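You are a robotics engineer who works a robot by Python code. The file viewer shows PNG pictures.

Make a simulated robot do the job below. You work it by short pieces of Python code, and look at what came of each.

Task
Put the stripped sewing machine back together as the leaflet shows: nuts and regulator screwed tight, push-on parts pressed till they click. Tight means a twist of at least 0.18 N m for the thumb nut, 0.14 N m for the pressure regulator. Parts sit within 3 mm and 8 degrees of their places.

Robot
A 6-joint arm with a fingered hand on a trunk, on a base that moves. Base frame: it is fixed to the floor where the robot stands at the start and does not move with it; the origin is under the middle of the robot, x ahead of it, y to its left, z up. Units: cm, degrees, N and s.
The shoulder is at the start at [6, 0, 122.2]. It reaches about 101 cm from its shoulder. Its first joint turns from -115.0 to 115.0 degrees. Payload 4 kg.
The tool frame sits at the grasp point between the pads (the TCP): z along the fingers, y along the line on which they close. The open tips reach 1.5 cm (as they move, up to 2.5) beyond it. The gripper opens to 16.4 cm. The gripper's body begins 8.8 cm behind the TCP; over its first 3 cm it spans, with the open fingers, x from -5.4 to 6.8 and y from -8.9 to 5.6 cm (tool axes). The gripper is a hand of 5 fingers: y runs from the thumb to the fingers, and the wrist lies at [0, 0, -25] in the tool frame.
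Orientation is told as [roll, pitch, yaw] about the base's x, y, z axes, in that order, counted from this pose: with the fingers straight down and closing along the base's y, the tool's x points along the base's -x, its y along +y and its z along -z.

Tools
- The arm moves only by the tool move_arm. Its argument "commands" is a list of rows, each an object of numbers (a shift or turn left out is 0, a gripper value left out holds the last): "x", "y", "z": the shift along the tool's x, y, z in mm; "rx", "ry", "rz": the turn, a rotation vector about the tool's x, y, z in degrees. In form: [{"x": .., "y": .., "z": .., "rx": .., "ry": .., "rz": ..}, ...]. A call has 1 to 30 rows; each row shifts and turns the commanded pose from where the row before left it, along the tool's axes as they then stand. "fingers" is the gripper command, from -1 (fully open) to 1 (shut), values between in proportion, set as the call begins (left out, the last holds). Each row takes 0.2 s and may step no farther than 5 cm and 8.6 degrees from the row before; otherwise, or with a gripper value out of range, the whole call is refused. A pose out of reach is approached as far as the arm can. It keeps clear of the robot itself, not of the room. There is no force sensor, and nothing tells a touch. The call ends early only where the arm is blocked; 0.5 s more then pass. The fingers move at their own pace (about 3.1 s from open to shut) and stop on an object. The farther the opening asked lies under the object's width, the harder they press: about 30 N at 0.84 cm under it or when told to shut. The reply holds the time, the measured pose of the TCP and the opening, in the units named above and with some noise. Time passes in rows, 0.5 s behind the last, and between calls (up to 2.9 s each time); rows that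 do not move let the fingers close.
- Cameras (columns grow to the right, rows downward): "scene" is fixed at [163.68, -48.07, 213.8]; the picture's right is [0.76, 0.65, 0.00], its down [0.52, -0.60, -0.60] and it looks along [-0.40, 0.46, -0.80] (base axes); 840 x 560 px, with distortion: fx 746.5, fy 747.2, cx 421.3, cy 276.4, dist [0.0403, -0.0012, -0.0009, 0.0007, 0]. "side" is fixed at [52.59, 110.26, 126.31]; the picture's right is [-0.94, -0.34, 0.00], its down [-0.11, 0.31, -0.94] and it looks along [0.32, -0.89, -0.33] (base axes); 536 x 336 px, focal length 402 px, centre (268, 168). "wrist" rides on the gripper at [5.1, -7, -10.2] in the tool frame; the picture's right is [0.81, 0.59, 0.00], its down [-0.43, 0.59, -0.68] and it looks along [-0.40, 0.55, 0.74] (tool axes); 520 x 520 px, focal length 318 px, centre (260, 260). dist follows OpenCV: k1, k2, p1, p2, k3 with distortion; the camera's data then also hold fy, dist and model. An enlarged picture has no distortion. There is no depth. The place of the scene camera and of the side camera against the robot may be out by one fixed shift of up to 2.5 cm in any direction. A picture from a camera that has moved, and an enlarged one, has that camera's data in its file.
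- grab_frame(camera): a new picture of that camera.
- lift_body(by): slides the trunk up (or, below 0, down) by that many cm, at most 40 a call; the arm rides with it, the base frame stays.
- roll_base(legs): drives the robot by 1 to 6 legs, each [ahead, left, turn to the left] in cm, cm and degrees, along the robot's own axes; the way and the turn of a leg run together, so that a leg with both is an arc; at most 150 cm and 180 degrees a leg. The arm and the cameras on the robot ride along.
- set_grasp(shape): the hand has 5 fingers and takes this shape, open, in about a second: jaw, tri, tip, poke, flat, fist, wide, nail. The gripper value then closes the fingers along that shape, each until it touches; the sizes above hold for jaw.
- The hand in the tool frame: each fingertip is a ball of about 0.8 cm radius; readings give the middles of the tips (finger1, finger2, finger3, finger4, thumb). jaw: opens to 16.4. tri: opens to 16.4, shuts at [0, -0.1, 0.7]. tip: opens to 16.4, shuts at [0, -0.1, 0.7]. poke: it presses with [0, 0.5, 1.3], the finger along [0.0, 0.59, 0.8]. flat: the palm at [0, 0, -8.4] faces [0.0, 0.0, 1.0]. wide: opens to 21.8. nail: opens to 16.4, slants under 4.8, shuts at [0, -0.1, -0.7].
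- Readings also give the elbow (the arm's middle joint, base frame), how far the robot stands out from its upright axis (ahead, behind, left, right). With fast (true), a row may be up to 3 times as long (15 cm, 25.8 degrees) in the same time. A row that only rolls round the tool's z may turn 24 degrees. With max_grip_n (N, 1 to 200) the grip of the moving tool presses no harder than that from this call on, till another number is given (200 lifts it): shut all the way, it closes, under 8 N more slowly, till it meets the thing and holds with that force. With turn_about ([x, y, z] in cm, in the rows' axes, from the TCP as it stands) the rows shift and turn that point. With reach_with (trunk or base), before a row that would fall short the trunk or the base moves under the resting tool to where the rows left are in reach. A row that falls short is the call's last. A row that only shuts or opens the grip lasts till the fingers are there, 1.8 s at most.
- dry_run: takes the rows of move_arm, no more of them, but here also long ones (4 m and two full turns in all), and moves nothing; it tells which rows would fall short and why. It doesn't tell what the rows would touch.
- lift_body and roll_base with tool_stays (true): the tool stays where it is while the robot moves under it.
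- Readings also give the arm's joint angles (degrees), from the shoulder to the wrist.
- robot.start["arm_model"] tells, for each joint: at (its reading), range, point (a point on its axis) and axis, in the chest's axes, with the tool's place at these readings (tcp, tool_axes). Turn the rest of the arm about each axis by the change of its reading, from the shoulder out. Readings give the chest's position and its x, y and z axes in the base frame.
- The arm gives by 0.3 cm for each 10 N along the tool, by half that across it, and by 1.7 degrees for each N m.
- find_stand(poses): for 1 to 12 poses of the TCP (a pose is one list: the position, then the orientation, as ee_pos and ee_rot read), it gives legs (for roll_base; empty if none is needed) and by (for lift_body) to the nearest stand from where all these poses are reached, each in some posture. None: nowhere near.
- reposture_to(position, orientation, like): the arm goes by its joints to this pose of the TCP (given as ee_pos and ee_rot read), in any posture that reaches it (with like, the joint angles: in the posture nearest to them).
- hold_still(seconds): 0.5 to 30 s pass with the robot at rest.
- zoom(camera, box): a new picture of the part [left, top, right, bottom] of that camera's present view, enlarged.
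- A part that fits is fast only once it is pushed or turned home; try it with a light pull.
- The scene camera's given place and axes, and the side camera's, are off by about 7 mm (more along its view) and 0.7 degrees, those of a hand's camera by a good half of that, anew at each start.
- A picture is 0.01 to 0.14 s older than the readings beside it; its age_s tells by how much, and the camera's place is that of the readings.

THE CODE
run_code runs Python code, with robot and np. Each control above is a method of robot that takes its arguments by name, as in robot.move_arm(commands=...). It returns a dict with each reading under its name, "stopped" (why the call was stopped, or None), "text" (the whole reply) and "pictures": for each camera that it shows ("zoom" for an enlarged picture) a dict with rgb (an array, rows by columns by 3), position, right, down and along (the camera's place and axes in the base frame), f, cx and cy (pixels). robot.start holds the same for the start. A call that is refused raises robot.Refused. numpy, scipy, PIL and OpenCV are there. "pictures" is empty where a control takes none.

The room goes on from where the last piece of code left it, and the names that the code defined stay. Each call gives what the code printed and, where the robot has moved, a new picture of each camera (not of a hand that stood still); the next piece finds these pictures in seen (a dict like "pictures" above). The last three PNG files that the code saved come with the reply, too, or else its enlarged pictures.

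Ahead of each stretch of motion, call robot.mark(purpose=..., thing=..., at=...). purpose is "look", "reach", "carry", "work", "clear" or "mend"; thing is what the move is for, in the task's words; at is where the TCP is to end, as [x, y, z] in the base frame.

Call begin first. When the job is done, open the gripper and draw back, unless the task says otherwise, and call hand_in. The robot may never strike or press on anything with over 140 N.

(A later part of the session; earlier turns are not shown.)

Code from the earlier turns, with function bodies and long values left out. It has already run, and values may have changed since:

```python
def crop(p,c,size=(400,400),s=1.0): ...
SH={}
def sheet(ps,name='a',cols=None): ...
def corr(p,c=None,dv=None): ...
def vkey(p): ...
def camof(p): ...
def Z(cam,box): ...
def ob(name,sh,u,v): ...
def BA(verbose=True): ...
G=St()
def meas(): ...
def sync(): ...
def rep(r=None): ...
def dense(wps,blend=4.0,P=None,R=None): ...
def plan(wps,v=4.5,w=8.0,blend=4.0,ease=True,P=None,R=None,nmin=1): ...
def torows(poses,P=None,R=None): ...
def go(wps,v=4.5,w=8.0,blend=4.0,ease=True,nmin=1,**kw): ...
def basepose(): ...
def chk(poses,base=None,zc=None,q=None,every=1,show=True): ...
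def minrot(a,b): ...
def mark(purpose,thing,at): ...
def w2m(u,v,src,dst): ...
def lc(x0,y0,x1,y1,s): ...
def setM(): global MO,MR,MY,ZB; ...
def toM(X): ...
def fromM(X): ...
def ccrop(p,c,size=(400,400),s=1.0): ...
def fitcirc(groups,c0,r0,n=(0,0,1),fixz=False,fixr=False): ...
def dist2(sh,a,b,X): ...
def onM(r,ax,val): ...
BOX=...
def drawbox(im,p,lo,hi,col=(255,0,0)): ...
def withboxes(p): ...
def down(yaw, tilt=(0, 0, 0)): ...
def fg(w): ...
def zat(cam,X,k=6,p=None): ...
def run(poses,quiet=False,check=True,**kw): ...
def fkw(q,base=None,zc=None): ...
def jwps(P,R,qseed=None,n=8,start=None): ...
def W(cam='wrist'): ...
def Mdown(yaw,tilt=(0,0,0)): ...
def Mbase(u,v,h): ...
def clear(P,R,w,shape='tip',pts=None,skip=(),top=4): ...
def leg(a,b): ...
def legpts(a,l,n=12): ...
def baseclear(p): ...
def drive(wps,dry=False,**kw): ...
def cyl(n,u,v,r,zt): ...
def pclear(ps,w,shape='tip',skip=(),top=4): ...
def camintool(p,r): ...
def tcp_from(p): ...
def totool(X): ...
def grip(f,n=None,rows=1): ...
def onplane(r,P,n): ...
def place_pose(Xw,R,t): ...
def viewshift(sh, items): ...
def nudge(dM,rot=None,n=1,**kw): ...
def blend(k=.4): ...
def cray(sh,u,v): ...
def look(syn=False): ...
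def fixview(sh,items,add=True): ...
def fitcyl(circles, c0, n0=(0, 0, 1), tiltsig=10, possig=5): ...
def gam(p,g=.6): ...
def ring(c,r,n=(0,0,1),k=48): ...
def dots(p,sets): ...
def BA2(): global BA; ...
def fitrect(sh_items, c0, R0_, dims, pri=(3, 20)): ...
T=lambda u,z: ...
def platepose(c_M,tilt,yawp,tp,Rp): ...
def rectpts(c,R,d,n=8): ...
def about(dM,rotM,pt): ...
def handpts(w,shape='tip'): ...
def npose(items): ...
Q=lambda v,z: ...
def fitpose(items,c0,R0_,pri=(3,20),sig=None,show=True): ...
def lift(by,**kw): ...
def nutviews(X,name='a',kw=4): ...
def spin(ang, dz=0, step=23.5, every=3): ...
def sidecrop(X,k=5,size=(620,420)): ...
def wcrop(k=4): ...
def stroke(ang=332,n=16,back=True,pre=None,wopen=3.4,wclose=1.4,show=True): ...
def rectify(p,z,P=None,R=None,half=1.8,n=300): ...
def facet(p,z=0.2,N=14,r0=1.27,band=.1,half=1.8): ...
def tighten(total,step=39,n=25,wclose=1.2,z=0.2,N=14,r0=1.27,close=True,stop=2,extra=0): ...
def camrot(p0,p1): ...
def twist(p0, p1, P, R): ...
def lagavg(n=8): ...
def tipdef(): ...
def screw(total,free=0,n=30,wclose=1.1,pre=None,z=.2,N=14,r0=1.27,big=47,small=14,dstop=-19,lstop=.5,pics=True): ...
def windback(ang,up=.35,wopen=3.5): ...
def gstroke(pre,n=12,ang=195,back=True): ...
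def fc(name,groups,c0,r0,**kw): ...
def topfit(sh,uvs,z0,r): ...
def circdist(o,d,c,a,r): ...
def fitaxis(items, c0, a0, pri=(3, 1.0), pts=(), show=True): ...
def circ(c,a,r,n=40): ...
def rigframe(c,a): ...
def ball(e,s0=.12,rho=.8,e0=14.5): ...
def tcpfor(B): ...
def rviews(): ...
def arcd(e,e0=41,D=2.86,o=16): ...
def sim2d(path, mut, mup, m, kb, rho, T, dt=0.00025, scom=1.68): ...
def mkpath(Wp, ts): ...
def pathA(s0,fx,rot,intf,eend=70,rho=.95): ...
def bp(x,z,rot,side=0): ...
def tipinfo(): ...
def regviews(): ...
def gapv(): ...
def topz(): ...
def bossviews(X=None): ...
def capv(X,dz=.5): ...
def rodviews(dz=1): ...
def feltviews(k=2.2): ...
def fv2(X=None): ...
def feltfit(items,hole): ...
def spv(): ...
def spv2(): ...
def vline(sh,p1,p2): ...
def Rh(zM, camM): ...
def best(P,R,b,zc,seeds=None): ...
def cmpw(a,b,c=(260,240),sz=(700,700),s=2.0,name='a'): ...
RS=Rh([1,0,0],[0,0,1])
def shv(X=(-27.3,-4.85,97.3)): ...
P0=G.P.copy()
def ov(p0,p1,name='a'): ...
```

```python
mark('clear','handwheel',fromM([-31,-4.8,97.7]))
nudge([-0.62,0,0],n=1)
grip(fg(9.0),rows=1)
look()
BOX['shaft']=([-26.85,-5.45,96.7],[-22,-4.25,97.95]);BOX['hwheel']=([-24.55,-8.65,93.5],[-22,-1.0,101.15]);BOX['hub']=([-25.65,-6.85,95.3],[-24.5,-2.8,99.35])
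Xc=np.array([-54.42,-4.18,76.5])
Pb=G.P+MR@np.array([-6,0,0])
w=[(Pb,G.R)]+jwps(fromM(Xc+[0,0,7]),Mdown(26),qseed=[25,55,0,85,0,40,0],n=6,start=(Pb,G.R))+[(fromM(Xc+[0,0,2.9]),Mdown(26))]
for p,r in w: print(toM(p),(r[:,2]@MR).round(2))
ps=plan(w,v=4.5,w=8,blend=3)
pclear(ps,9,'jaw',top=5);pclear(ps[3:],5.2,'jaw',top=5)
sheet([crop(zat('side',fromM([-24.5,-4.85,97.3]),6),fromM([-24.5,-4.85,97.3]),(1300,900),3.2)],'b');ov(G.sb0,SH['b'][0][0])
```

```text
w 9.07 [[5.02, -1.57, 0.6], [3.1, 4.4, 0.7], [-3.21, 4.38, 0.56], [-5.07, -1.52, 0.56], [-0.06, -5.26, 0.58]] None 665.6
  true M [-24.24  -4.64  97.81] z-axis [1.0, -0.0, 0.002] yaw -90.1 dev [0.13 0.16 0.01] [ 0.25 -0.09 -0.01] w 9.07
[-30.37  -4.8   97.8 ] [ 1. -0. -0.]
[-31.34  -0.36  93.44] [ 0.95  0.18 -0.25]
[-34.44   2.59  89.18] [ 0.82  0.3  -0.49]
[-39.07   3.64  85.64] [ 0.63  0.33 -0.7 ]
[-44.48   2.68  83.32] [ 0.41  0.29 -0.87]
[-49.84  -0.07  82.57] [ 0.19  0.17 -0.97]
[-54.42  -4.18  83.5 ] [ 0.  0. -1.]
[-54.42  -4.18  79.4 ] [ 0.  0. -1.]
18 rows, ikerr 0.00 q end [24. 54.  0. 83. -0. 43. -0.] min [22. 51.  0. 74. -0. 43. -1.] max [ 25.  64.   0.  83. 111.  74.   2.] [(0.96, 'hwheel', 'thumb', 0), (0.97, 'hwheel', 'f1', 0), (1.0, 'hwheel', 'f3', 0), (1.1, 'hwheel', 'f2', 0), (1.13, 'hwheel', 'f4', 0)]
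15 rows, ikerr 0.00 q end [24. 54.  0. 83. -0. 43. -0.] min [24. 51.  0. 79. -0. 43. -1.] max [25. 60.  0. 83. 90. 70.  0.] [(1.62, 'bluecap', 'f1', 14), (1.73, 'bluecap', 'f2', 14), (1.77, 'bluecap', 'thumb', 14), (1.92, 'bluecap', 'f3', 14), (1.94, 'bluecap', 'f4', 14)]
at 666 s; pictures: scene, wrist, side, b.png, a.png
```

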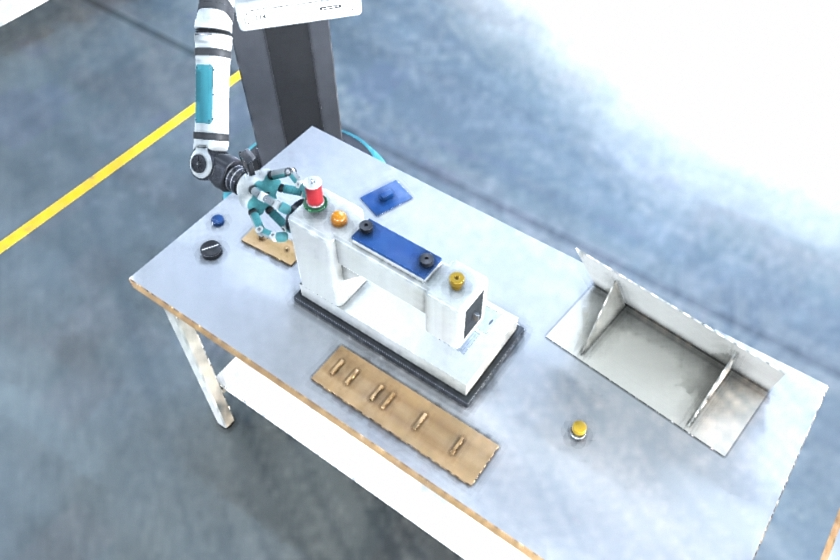

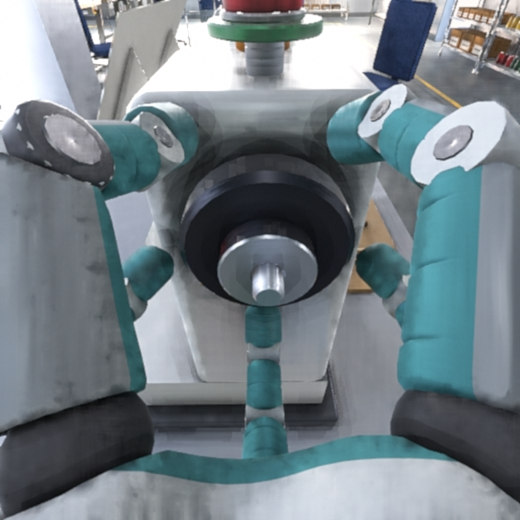

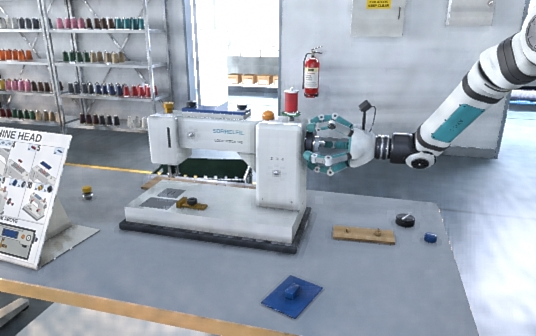

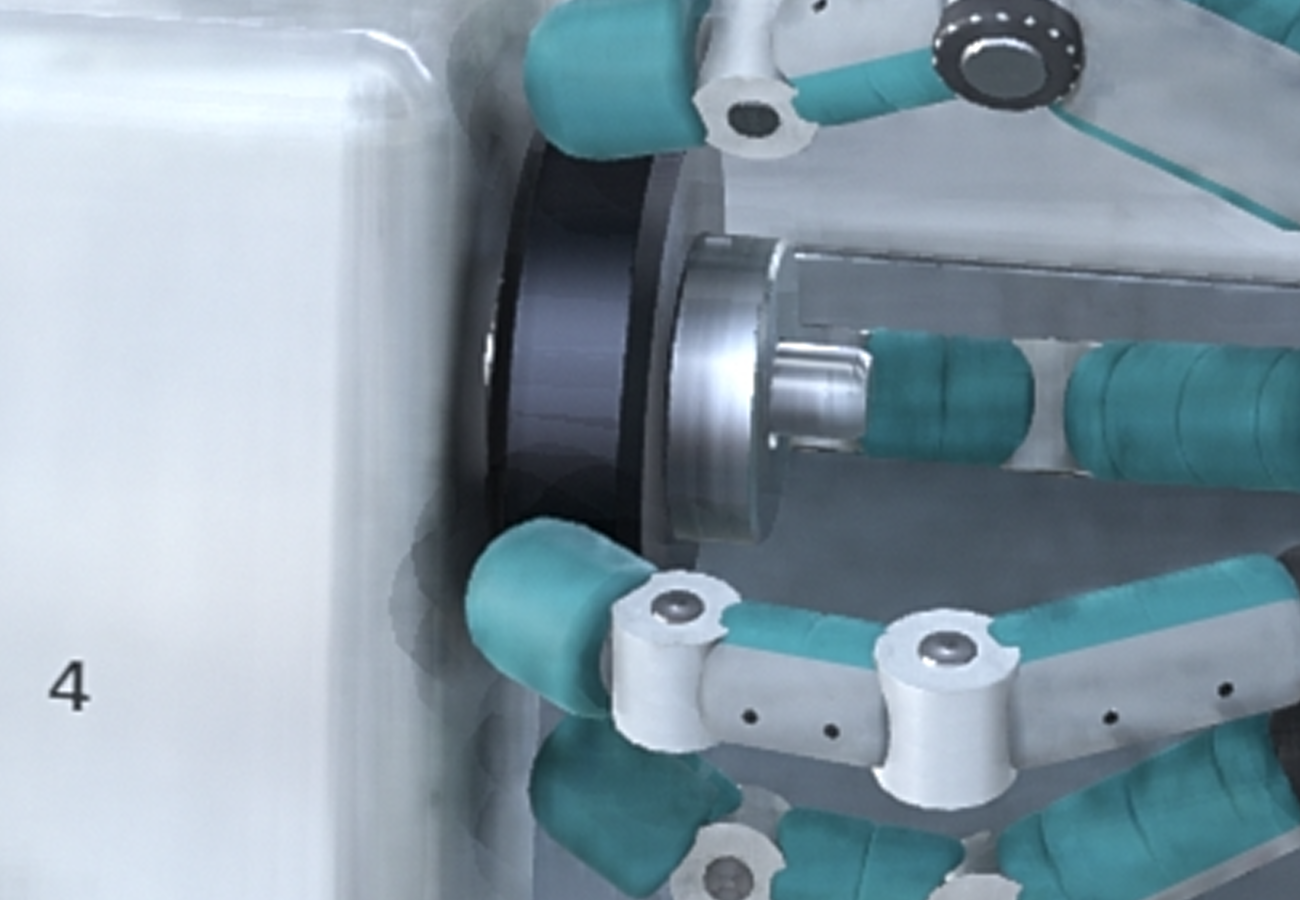

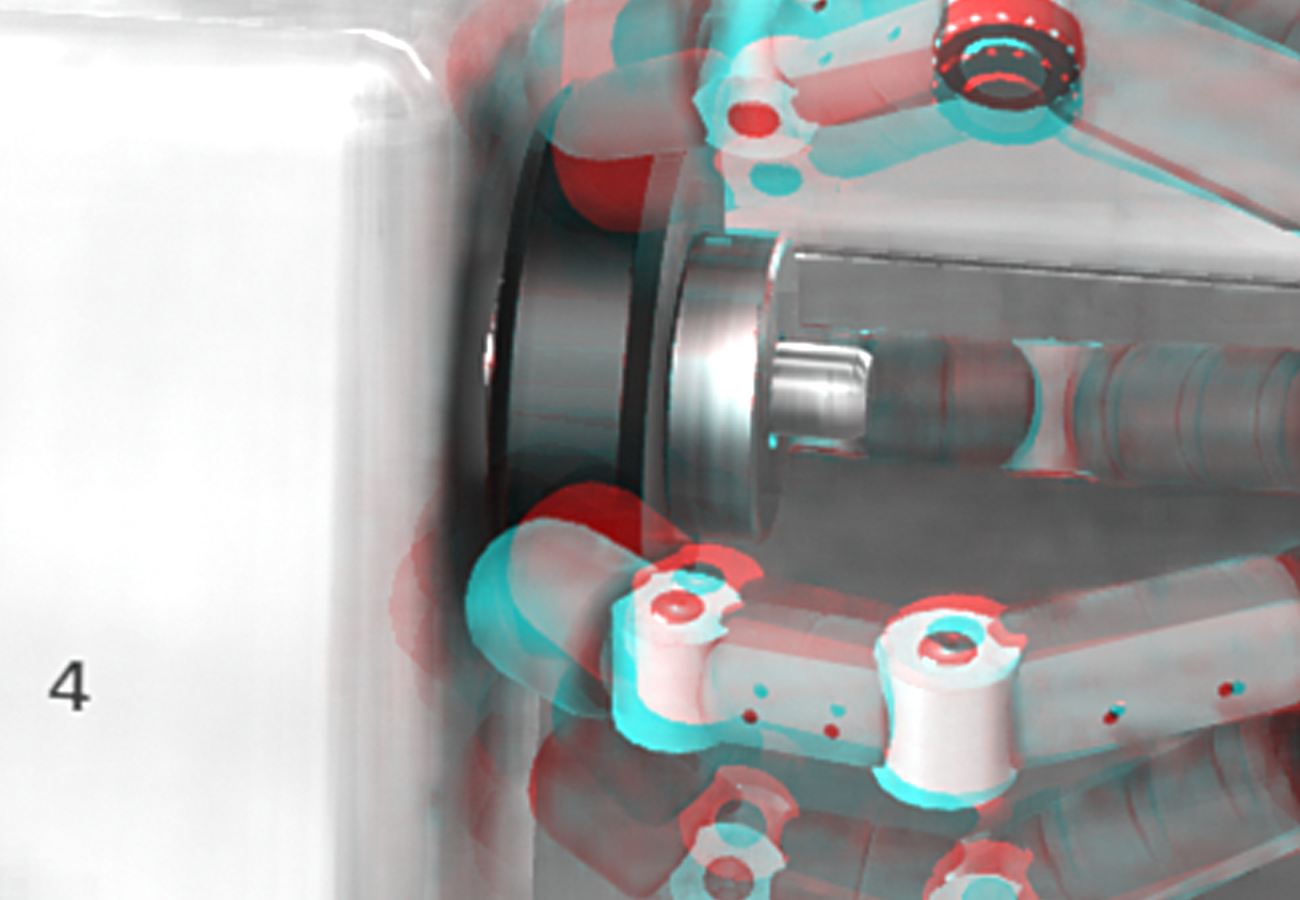

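```python
mark('reach','blue cap',fromM(Xc))
run(ps)
look()
zw=Z('wrist',[170,130,360,320])
sheet([crop(zw,(260,260),(900,900),900/520)],'a')
sheet([crop(zat('scene',fromM([-54.42,-4.18,75.6]),6),fromM([-54.42,-4.18,75.6]),(800,700),3),crop(zat('side',fromM([-54.42,-4.18,75.6]),6),fromM([-54.42,-4.18,75.6]),(900,700),3.2)],'b',2)
print(G.r['fingertips'])
```

```text
t 669.7 pos [45.75 12.92 79.29] rot [-0.1, 0.2, -148.6] w 9.02 err [ 0.32  0.2  -0.11] [ 0.19 -0.12  0.2 ] q [23.7, 54.6, 0.0, 82.4, 0.3, 43.0, -0.8] stop None
  true M [-54.21  -3.9   79.12] z-axis [0.003, 0.004, -1.0] yaw 26.4 dev [ 0.21  0.28 -0.28] [ 0.22 -0.18  0.38] w 9.02
[[5.02, -1.57, 0.6], [3.19, 4.24, 0.61], [-3.08, 4.32, 0.52], [-5.07, -1.52, 0.56], [-0.06, -5.26, 0.58]]
at 670 s; pictures: scene, wrist, side, a.png, b.png
```

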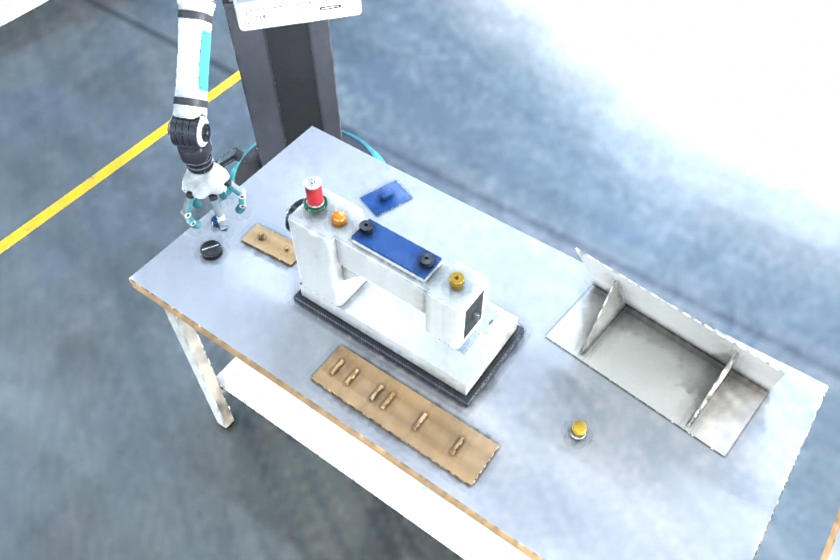

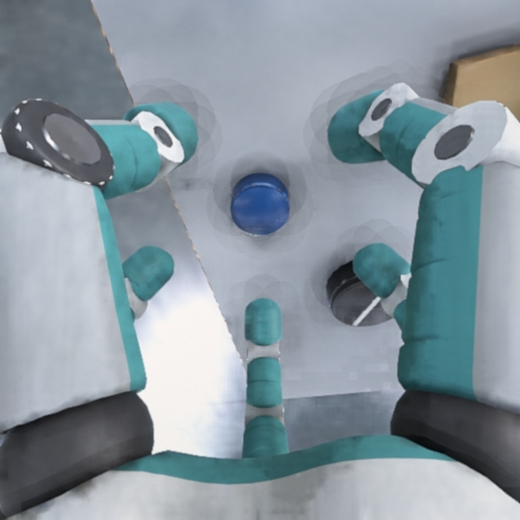

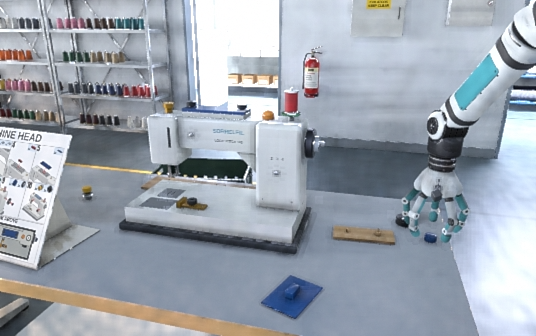

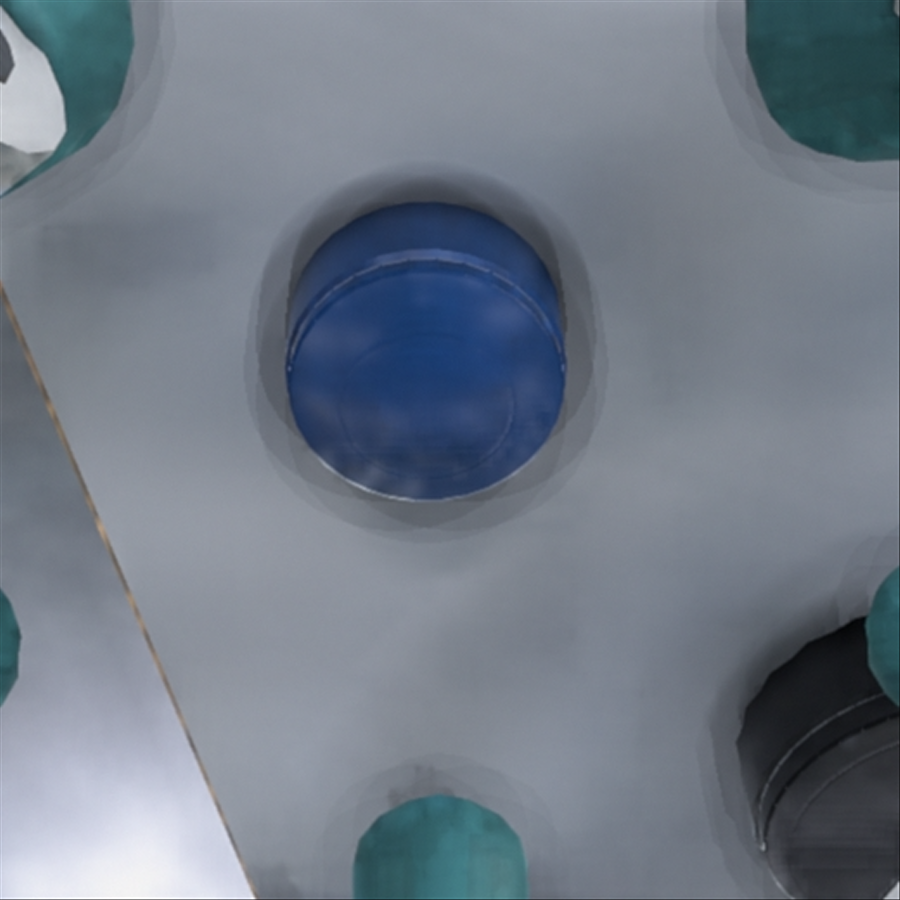

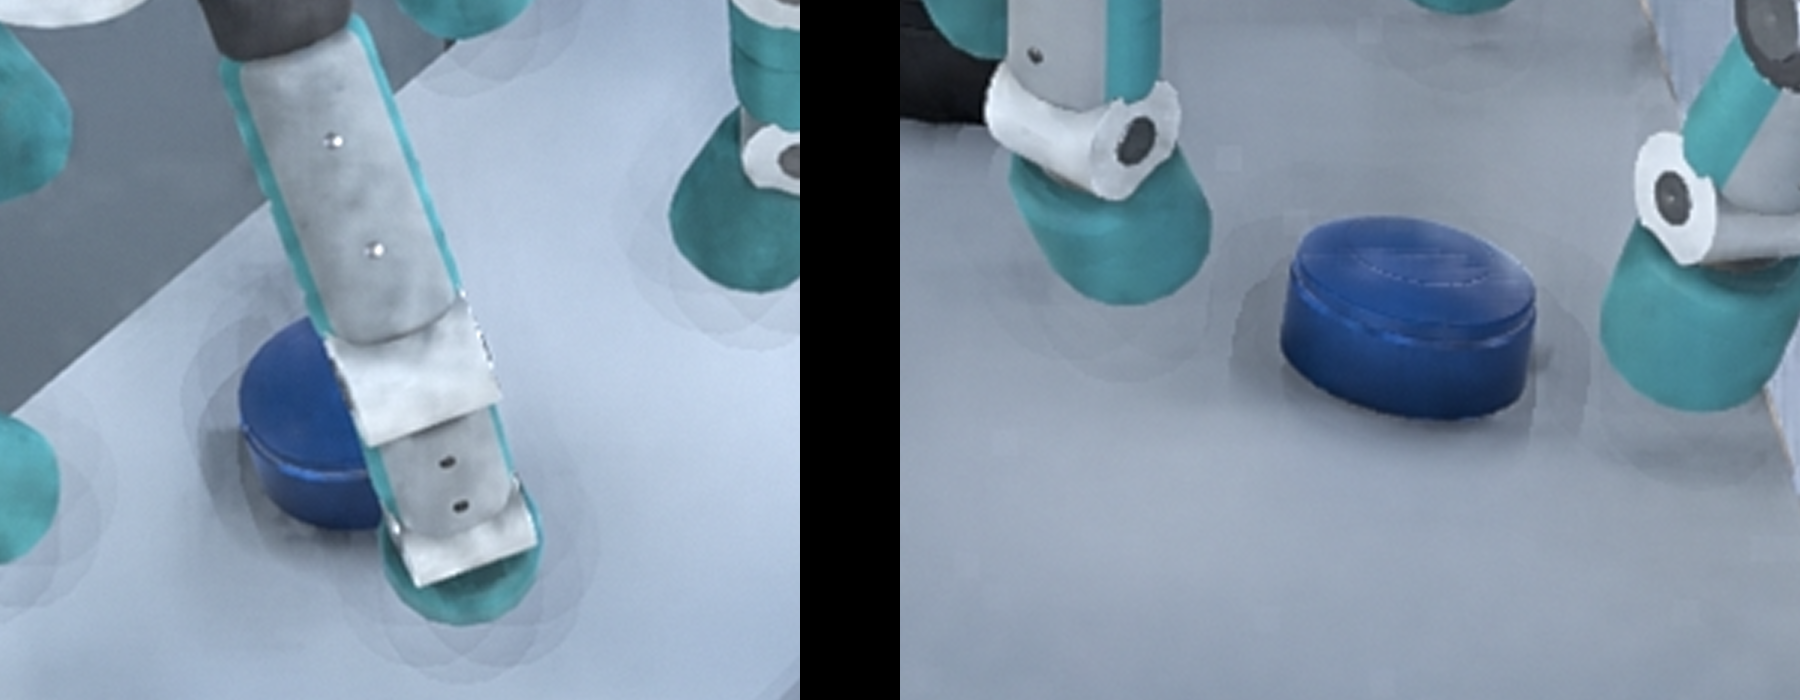

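```python
cb,rb=fc('base',[('a',[(427,202),(350,222),(505,224),(302,270),(552,275)])],fromM([-54.42,-4.18,74.75]),1.45,fixz=74.75,fixr=1.45)
for zz in(75.8,75.9,76.0):
    c,r=fc('step',[('a',[(427,250),(286,362),(566,362),(330,285),(525,287)])],fromM([-54.42,-4.18,zz]),1.45,fixz=zz,fixr=1.45)
c,r=fc('lid',[('a',[(427,261),(289,378),(564,378),(427,500),(335,470),(520,468)])],fromM([-54.42,-4.18,76.05]),1.4,fixz=76.05)
print('tool',G.aR.T@(c-G.aP),G.aR.T@(cb-G.aP))
c1,_=fc('side base',[('b',[(1281,340),(1330,394),(1400,416),(1450,420),(1500,410),(1524,392)])],fromM([-54.42,-4.18,74.75]),1.45,fixz=74.75)
for y in(345,327): print(vline(cray('b',1425,y),fromM([toM(c1)[0]+.2,toM(c1)[1]+1.43,75])) if False else onM(cray('b',1425,y),1,toM(c1)[1]+1.43))
```

```text
base [-54.36  -4.15  74.75] 1.45 0.039
step [-54.37  -4.15  75.8 ] 1.45 0.045
step [-54.36  -4.1   75.9 ] 1.45 0.035
step [-54.35  -4.05  76.  ] 1.45 0.026
lid [-54.37  -4.19  76.05] 1.475 0.026
tool [-0.29  0.19  3.07] [-0.26  0.16  4.37]
side base [-54.43  -4.41  74.75] 1.485 0.017
[-54.42  -2.98  75.78]
[-54.39  -2.98  76.03]
at 670 s; pictures: none, as the robot has not moved
```

```python
d=G.aR@np.array([-.22,.05,0]);P0=G.P.copy()
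run([(P0+d*min(1,k*2)+[0,0,-2.87*k],G.R) for k in(.2,.45,.7,.9,1)],quiet=True,fingers=fg(4.0))
look()
def capb(X=(-54.42,-4.18,75.6)):
    zw=Z('wrist',[170,130,360,320])
    sheet([crop(zw,(260,260),(900,900),900/520)],'a')
    sheet([crop(zat('scene',fromM(X),6),fromM(X),(800,700),3),crop(zat('side',fromM(X),6),fromM(X),(900,700),3.2)],'b',2)
    print(G.r['fingertips'],G.r['ee_pos'])
capb()
```

```text
true M [-54.48  -4.16  76.51] z-axis [0.002, 0.005, -1.0] yaw 26.2 dev [ 0.11  0.17 -0.02] [ 0.27 -0.09  0.16] w 4.43
[[2.71, -0.89, 0.54], [1.58, 2.22, 0.48], [-1.54, 2.19, 0.55], [-2.7, -0.86, 0.55], [-0.01, -2.82, 0.59]] [45.51, 12.67, 76.57]
at 671 s; pictures: scene, wrist, side, a.png, b.png
```

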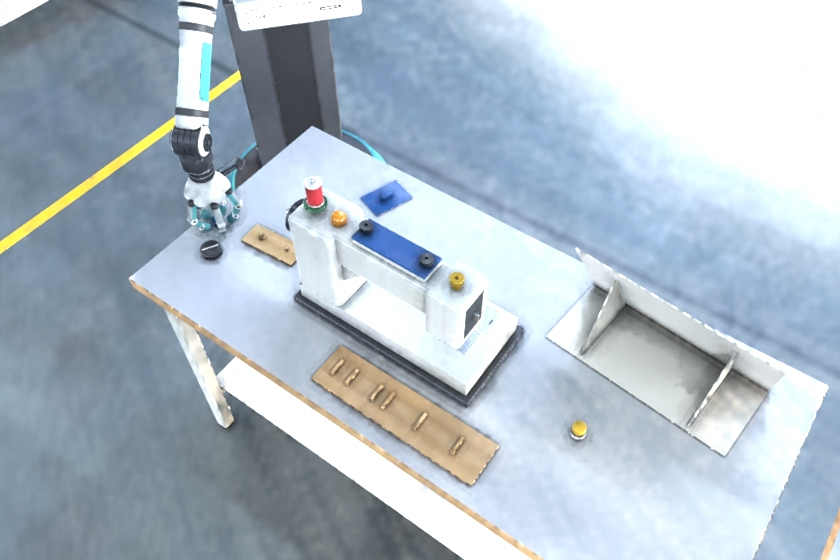

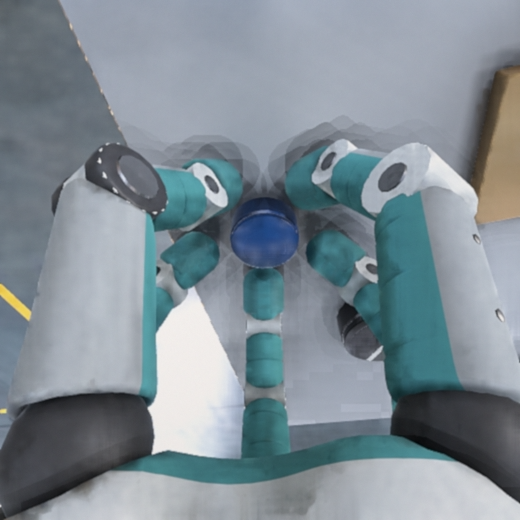

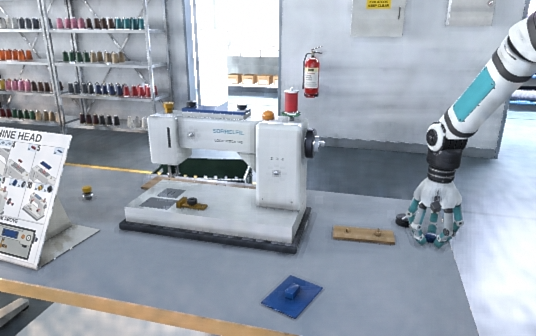

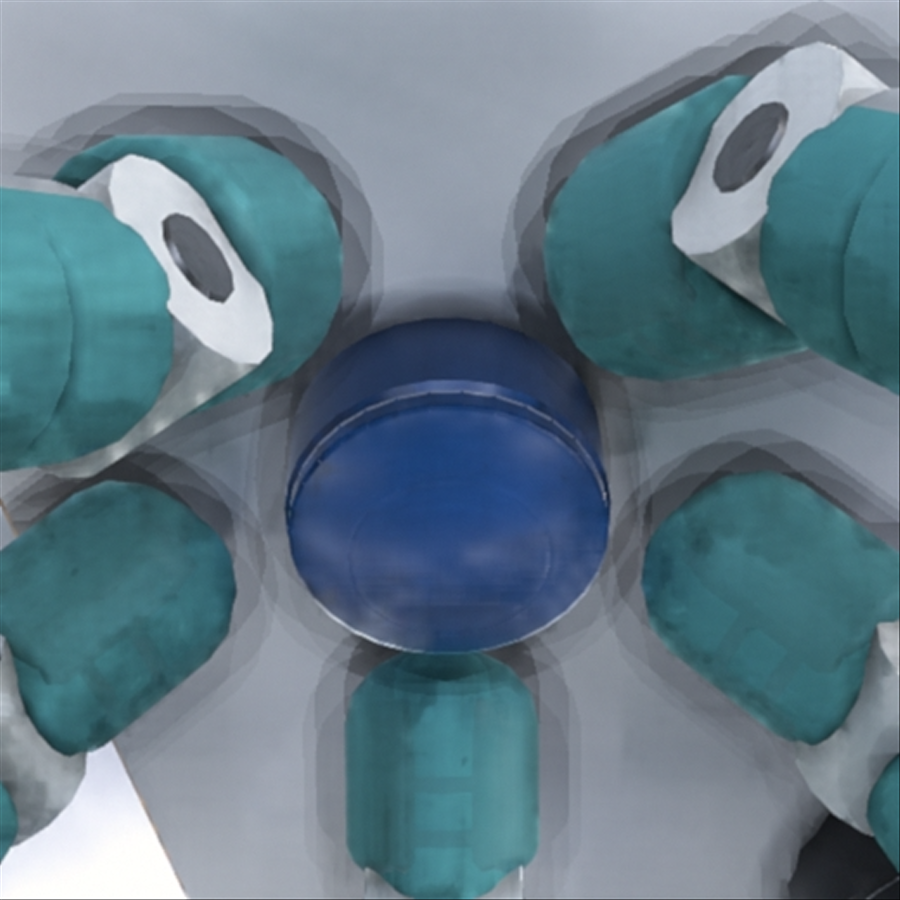

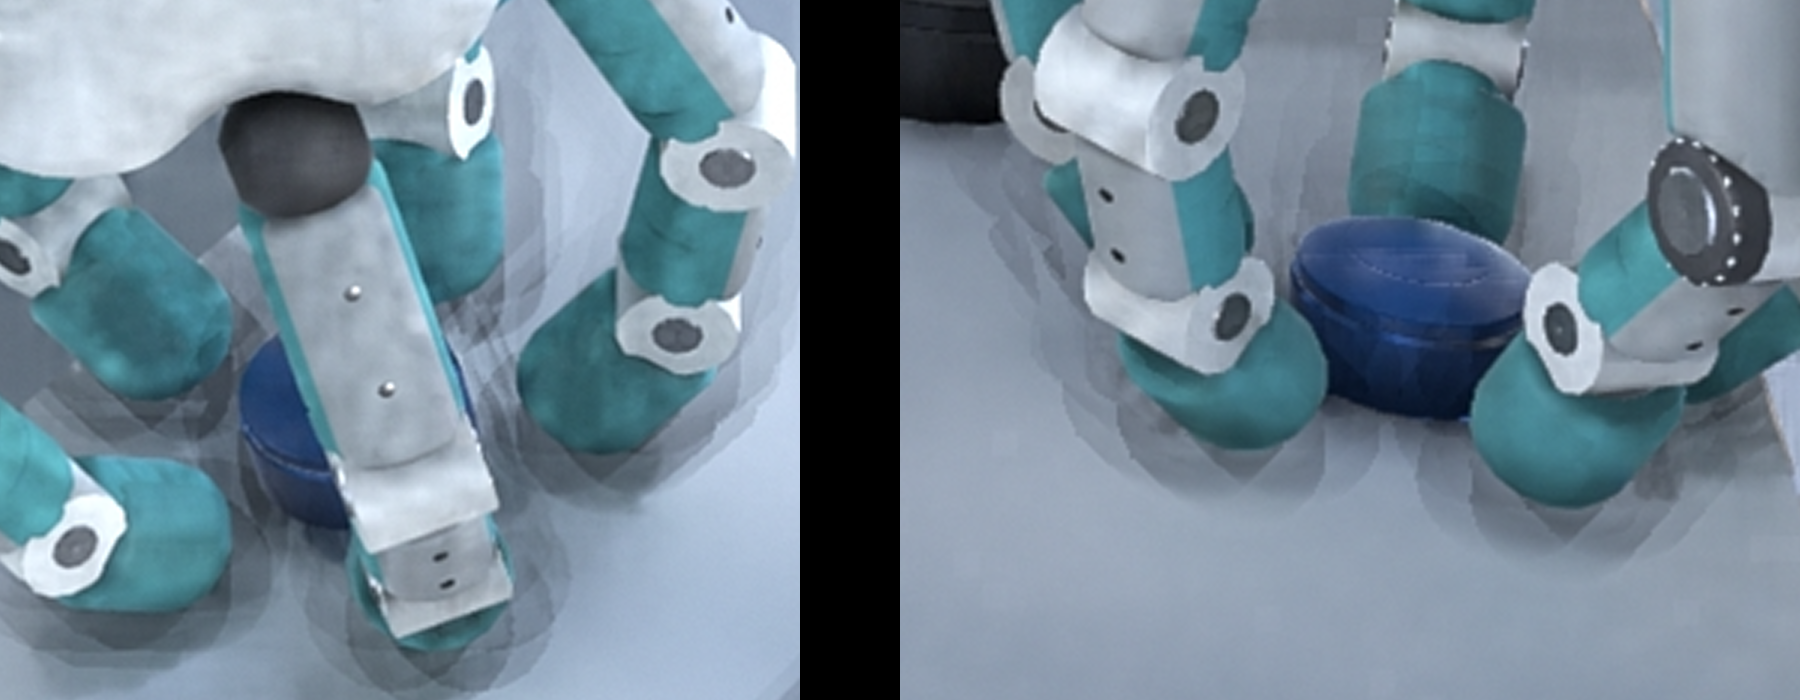

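```python
grip(1,10,rows=1)
look();capb();G.wref=G.w
```

```text
w 3.46 [[1.92, -0.72, 0.58], [1.09, 1.64, 0.32], [-1.11, 1.63, 0.38], [-1.95, -0.63, 0.55], [-0.06, -2.17, 0.49]] None 672.4
  true M [-54.49  -4.15  76.51] z-axis [0.001, 0.005, -1.0] yaw 26.2 dev [ 0.1   0.17 -0.02] [ 0.28 -0.09  0.16] w 3.46
[[1.92, -0.72, 0.58], [1.09, 1.64, 0.32], [-1.11, 1.63, 0.38], [-1.95, -0.63, 0.55], [-0.06, -2.17, 0.49]] [45.5, 12.68, 76.56]
at 672 s; pictures: scene, wrist, side, a.png, b.png
```

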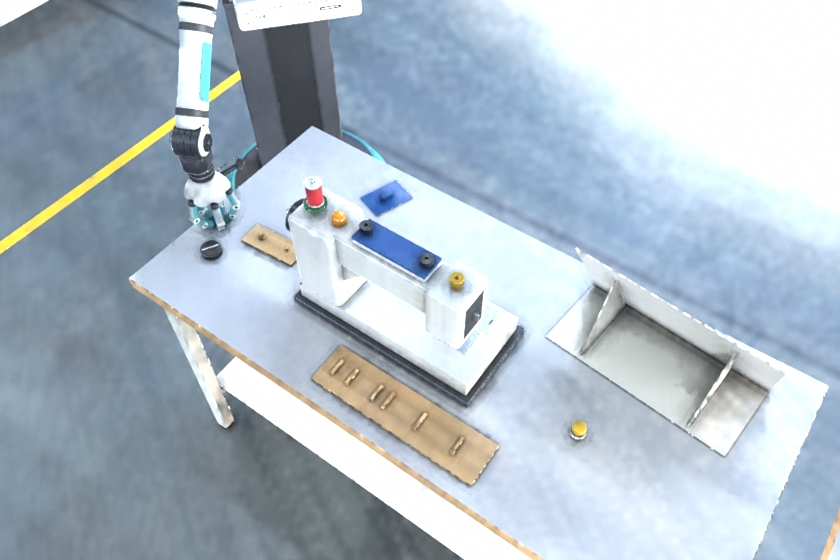

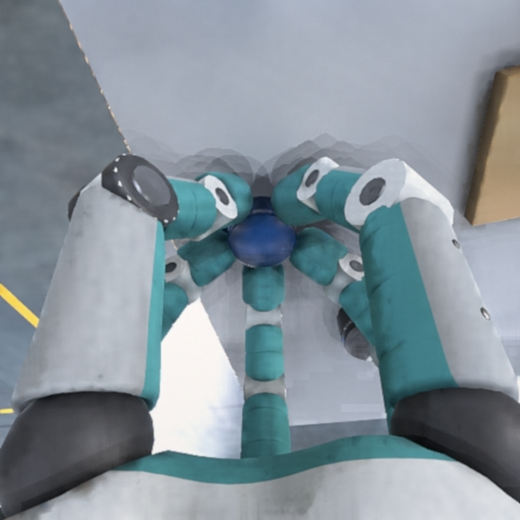

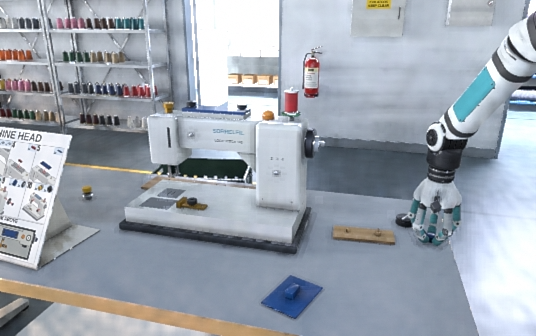

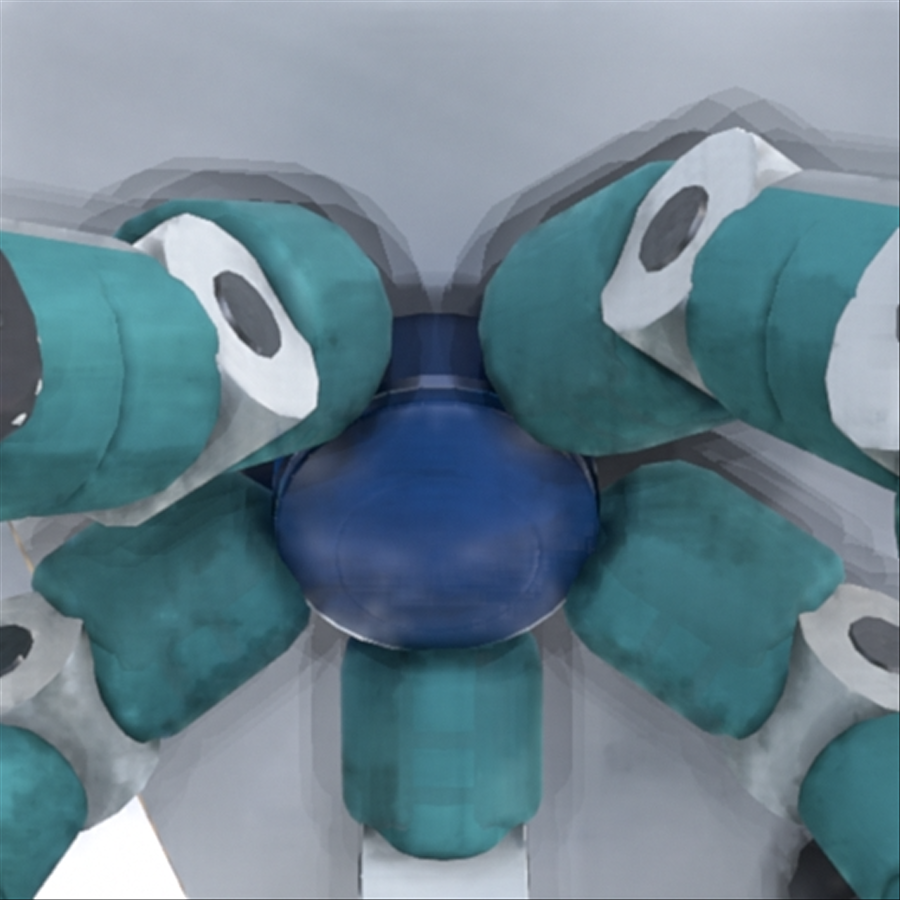

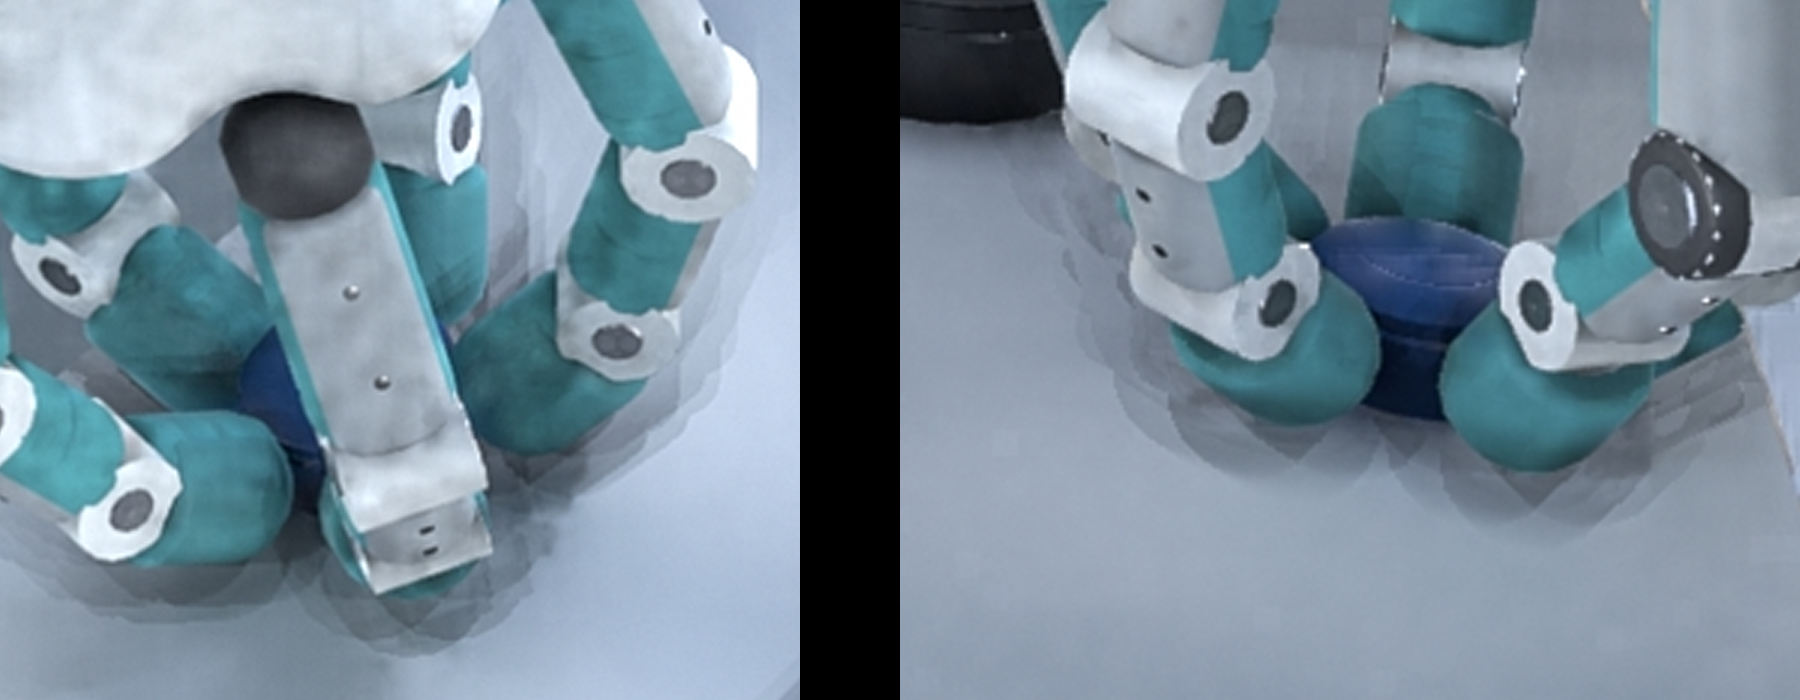

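```python
G.zref=SH['a'][0][0]
mark('carry','blue cap',fromM([-27.4,-4.8,97.4]))
nudge([0.2,0,3.0],n=3)
look();capb((-54.2,-4.18,78.5));ov(G.zref,SH['a'][0][0],'c')
```

```text
true M [-54.24  -4.34  79.76] z-axis [0.002, 0.004, -1.0] yaw 26.1 dev [ 0.15 -0.02  0.23] [ 0.21 -0.1   0.13] w 3.46
[[1.92, -0.72, 0.58], [1.25, 1.6, 0.38], [-1.11, 1.63, 0.38], [-1.95, -0.63, 0.55], [-0.06, -2.17, 0.49]] [45.75, 12.45, 79.77]
at 674 s; pictures: scene, wrist, side, a.png, b.png, c.png
```

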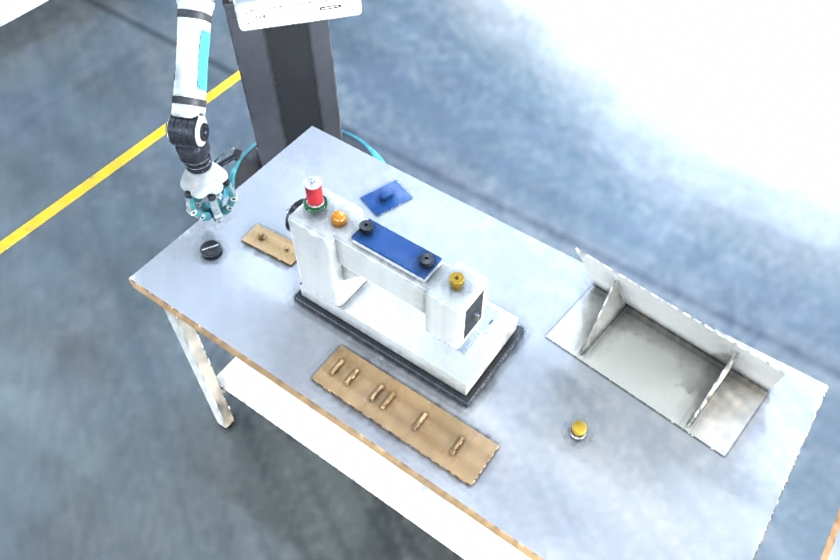

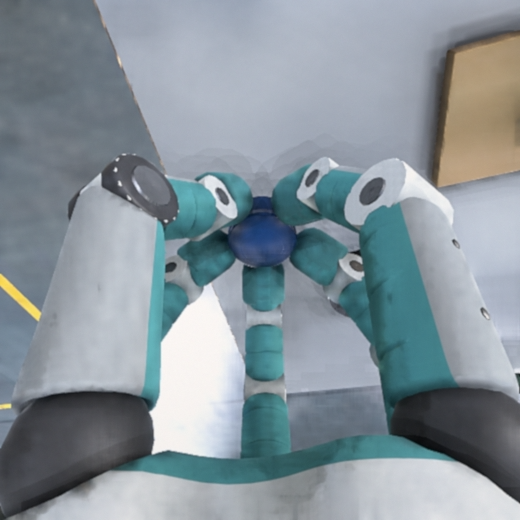

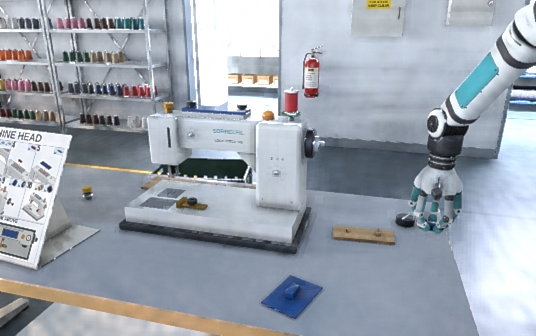

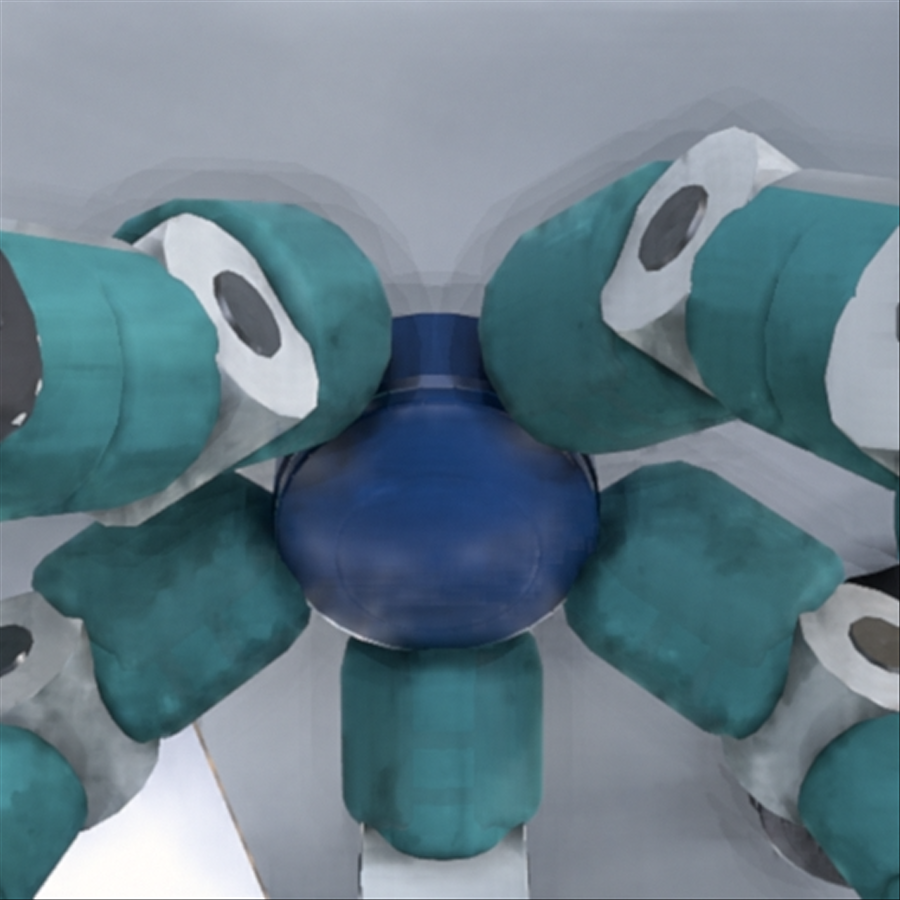

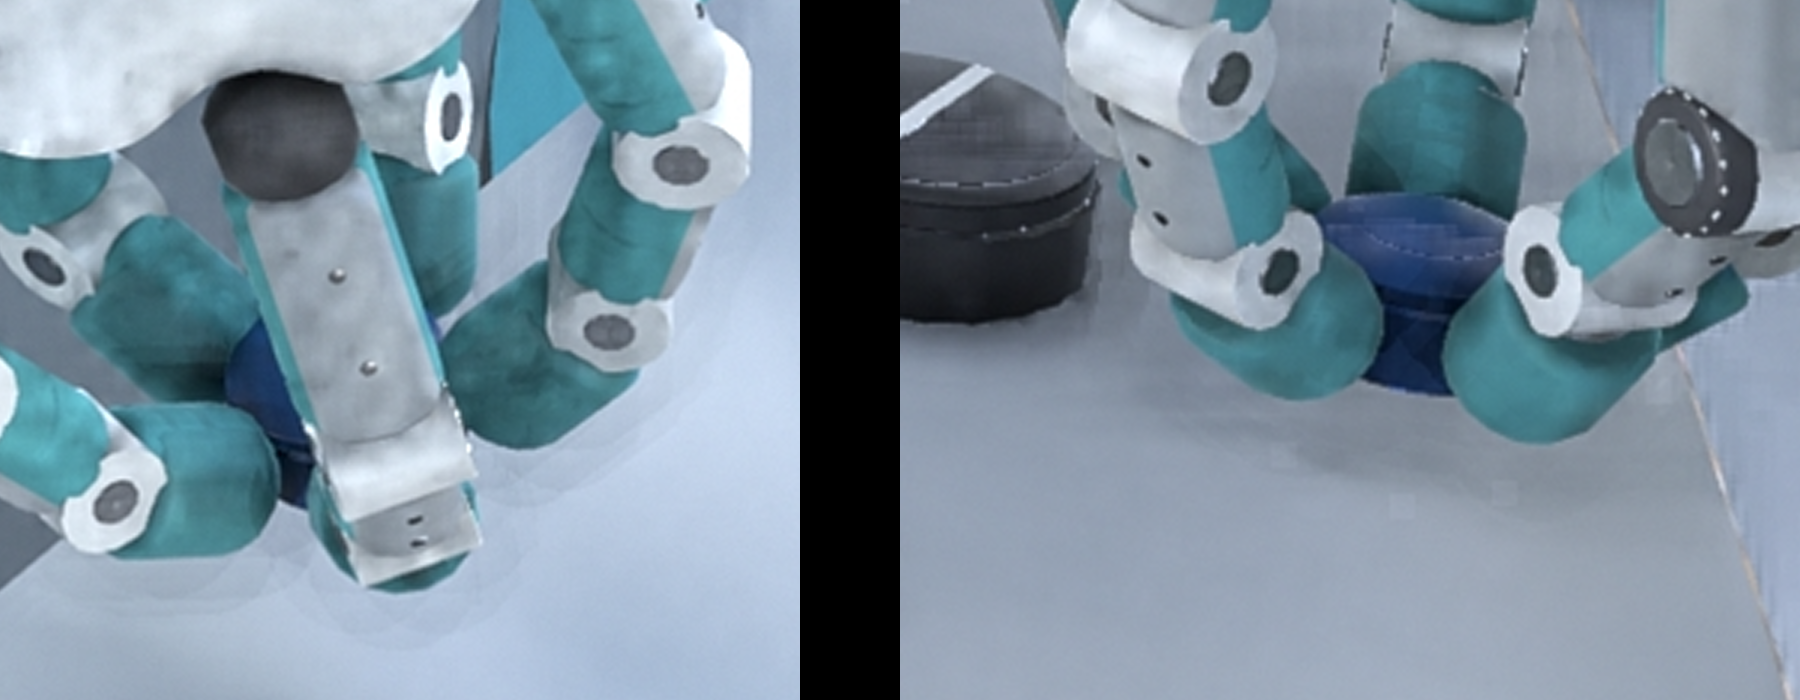

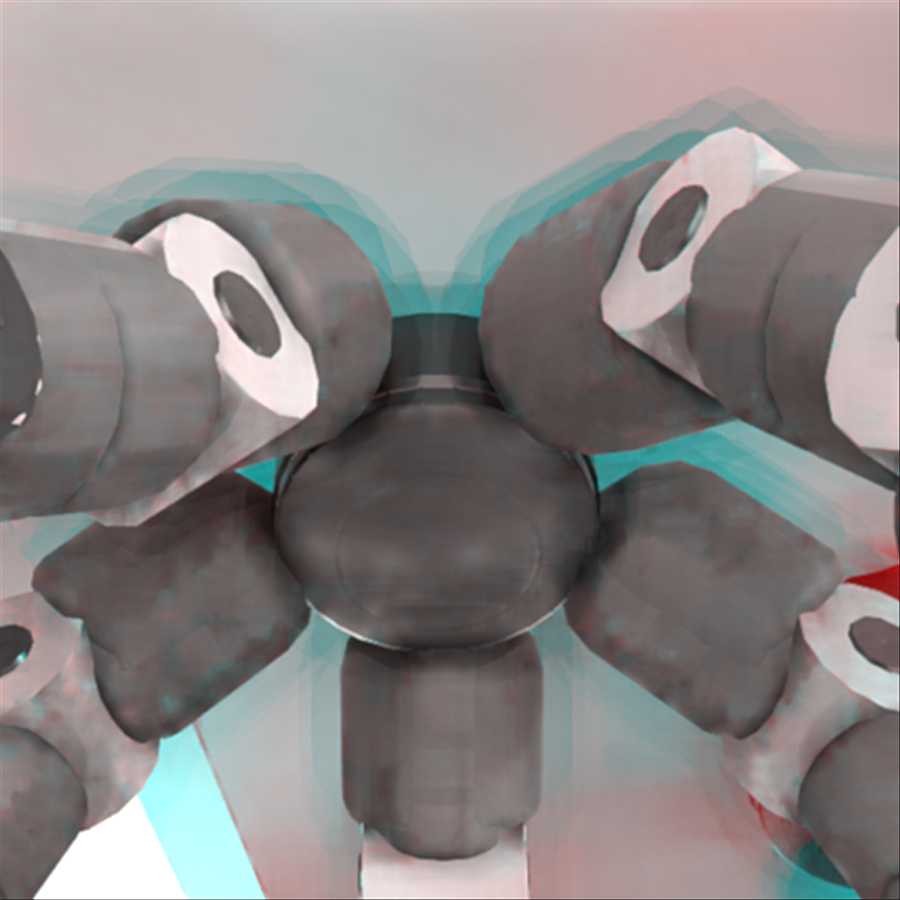

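```python
BOX.pop('bluecap',None)
Pp=fromM([-32,-4.8,97.2]);Pe=fromM([-29.7,-4.8,97.35])
w=jwps(Pp,RS,qseed=[28,62,0,80,110,75,0],n=6)+[(Pe,RS)]
for p,r in w: print(toM(p),(r[:,2]@MR).round(2))
ps=plan(w,v=3.6,w=7.5,blend=2)
if pclear(ps,3.0,'jaw',top=5)>0.8:
    run(ps)
    look()
    def shc(X=(-27.3,-4.85,97.3)):
        zs=zat('scene',fromM(X),6);zd=zat('side',fromM(X),6);zw=Z('wrist',[170,130,360,320])
        sheet([crop(zs,fromM(X),(1000,900),5)],'a')
        sheet([crop(zd,fromM(X),(1300,900),4.5)],'b')
        sheet([crop(zw,(260,260),(900,900),900/520)],'c');print(G.r['fingertips'])
    shc()
```

```text
[-50.4   -0.09  79.09] [ 0.18  0.18 -0.97]
[-45.42   2.78  80.3 ] [ 0.39  0.29 -0.87]
[-40.24   3.79  83.1 ] [ 0.62  0.34 -0.71]
[-35.74   2.73  87.19] [ 0.81  0.3  -0.5 ]
[-32.78  -0.29  92.09] [ 0.95  0.18 -0.25]
[-32.   -4.8  97.2] [1. 0. 0.]
[-29.7   -4.8   97.35] [1. 0. 0.]
18 rows, ikerr 0.00 q end [ 24.  63.   0.  77. 110.  74.   0.] min [24. 55.  0. 77.  4. 45. -1.] max [ 26.  63.   0.  82. 110.  75.   0.] [(1.61, 'shaft', 'f1', 17), (1.64, 'shaft', 'thumb', 17), (1.66, 'shaft', 'f2', 17), (1.72, 'shaft', 'f4', 17), (1.73, 'shaft', 'f3', 17)]
t 677.6 pos [70.29 14.26 97.26] rot [-90.1, 36.0, 95.1] w 0.0 err [ 0.18 -0.08 -0.09] [ 0.08 -0.07 -0.04] q [24.2, 63.5, 0.0, 77.1, 110.1, 74.4, 0.6] stop None
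  true M [-29.56  -4.85  97.47] z-axis [1.0, -0.001, 0.001] yaw -90.1 dev [ 0.14 -0.05  0.12] [ 0.1  -0.08 -0.04] w 0.0
[[1.08, -0.3, 1.07], [0.67, 0.88, 1.07], [-0.71, 1.05, 1.06], [-1.02, -0.31, 1.18], [-0.02, -1.04, 0.86]]
at 678 s; pictures: scene, wrist, side, a.png, b.png, c.png
```

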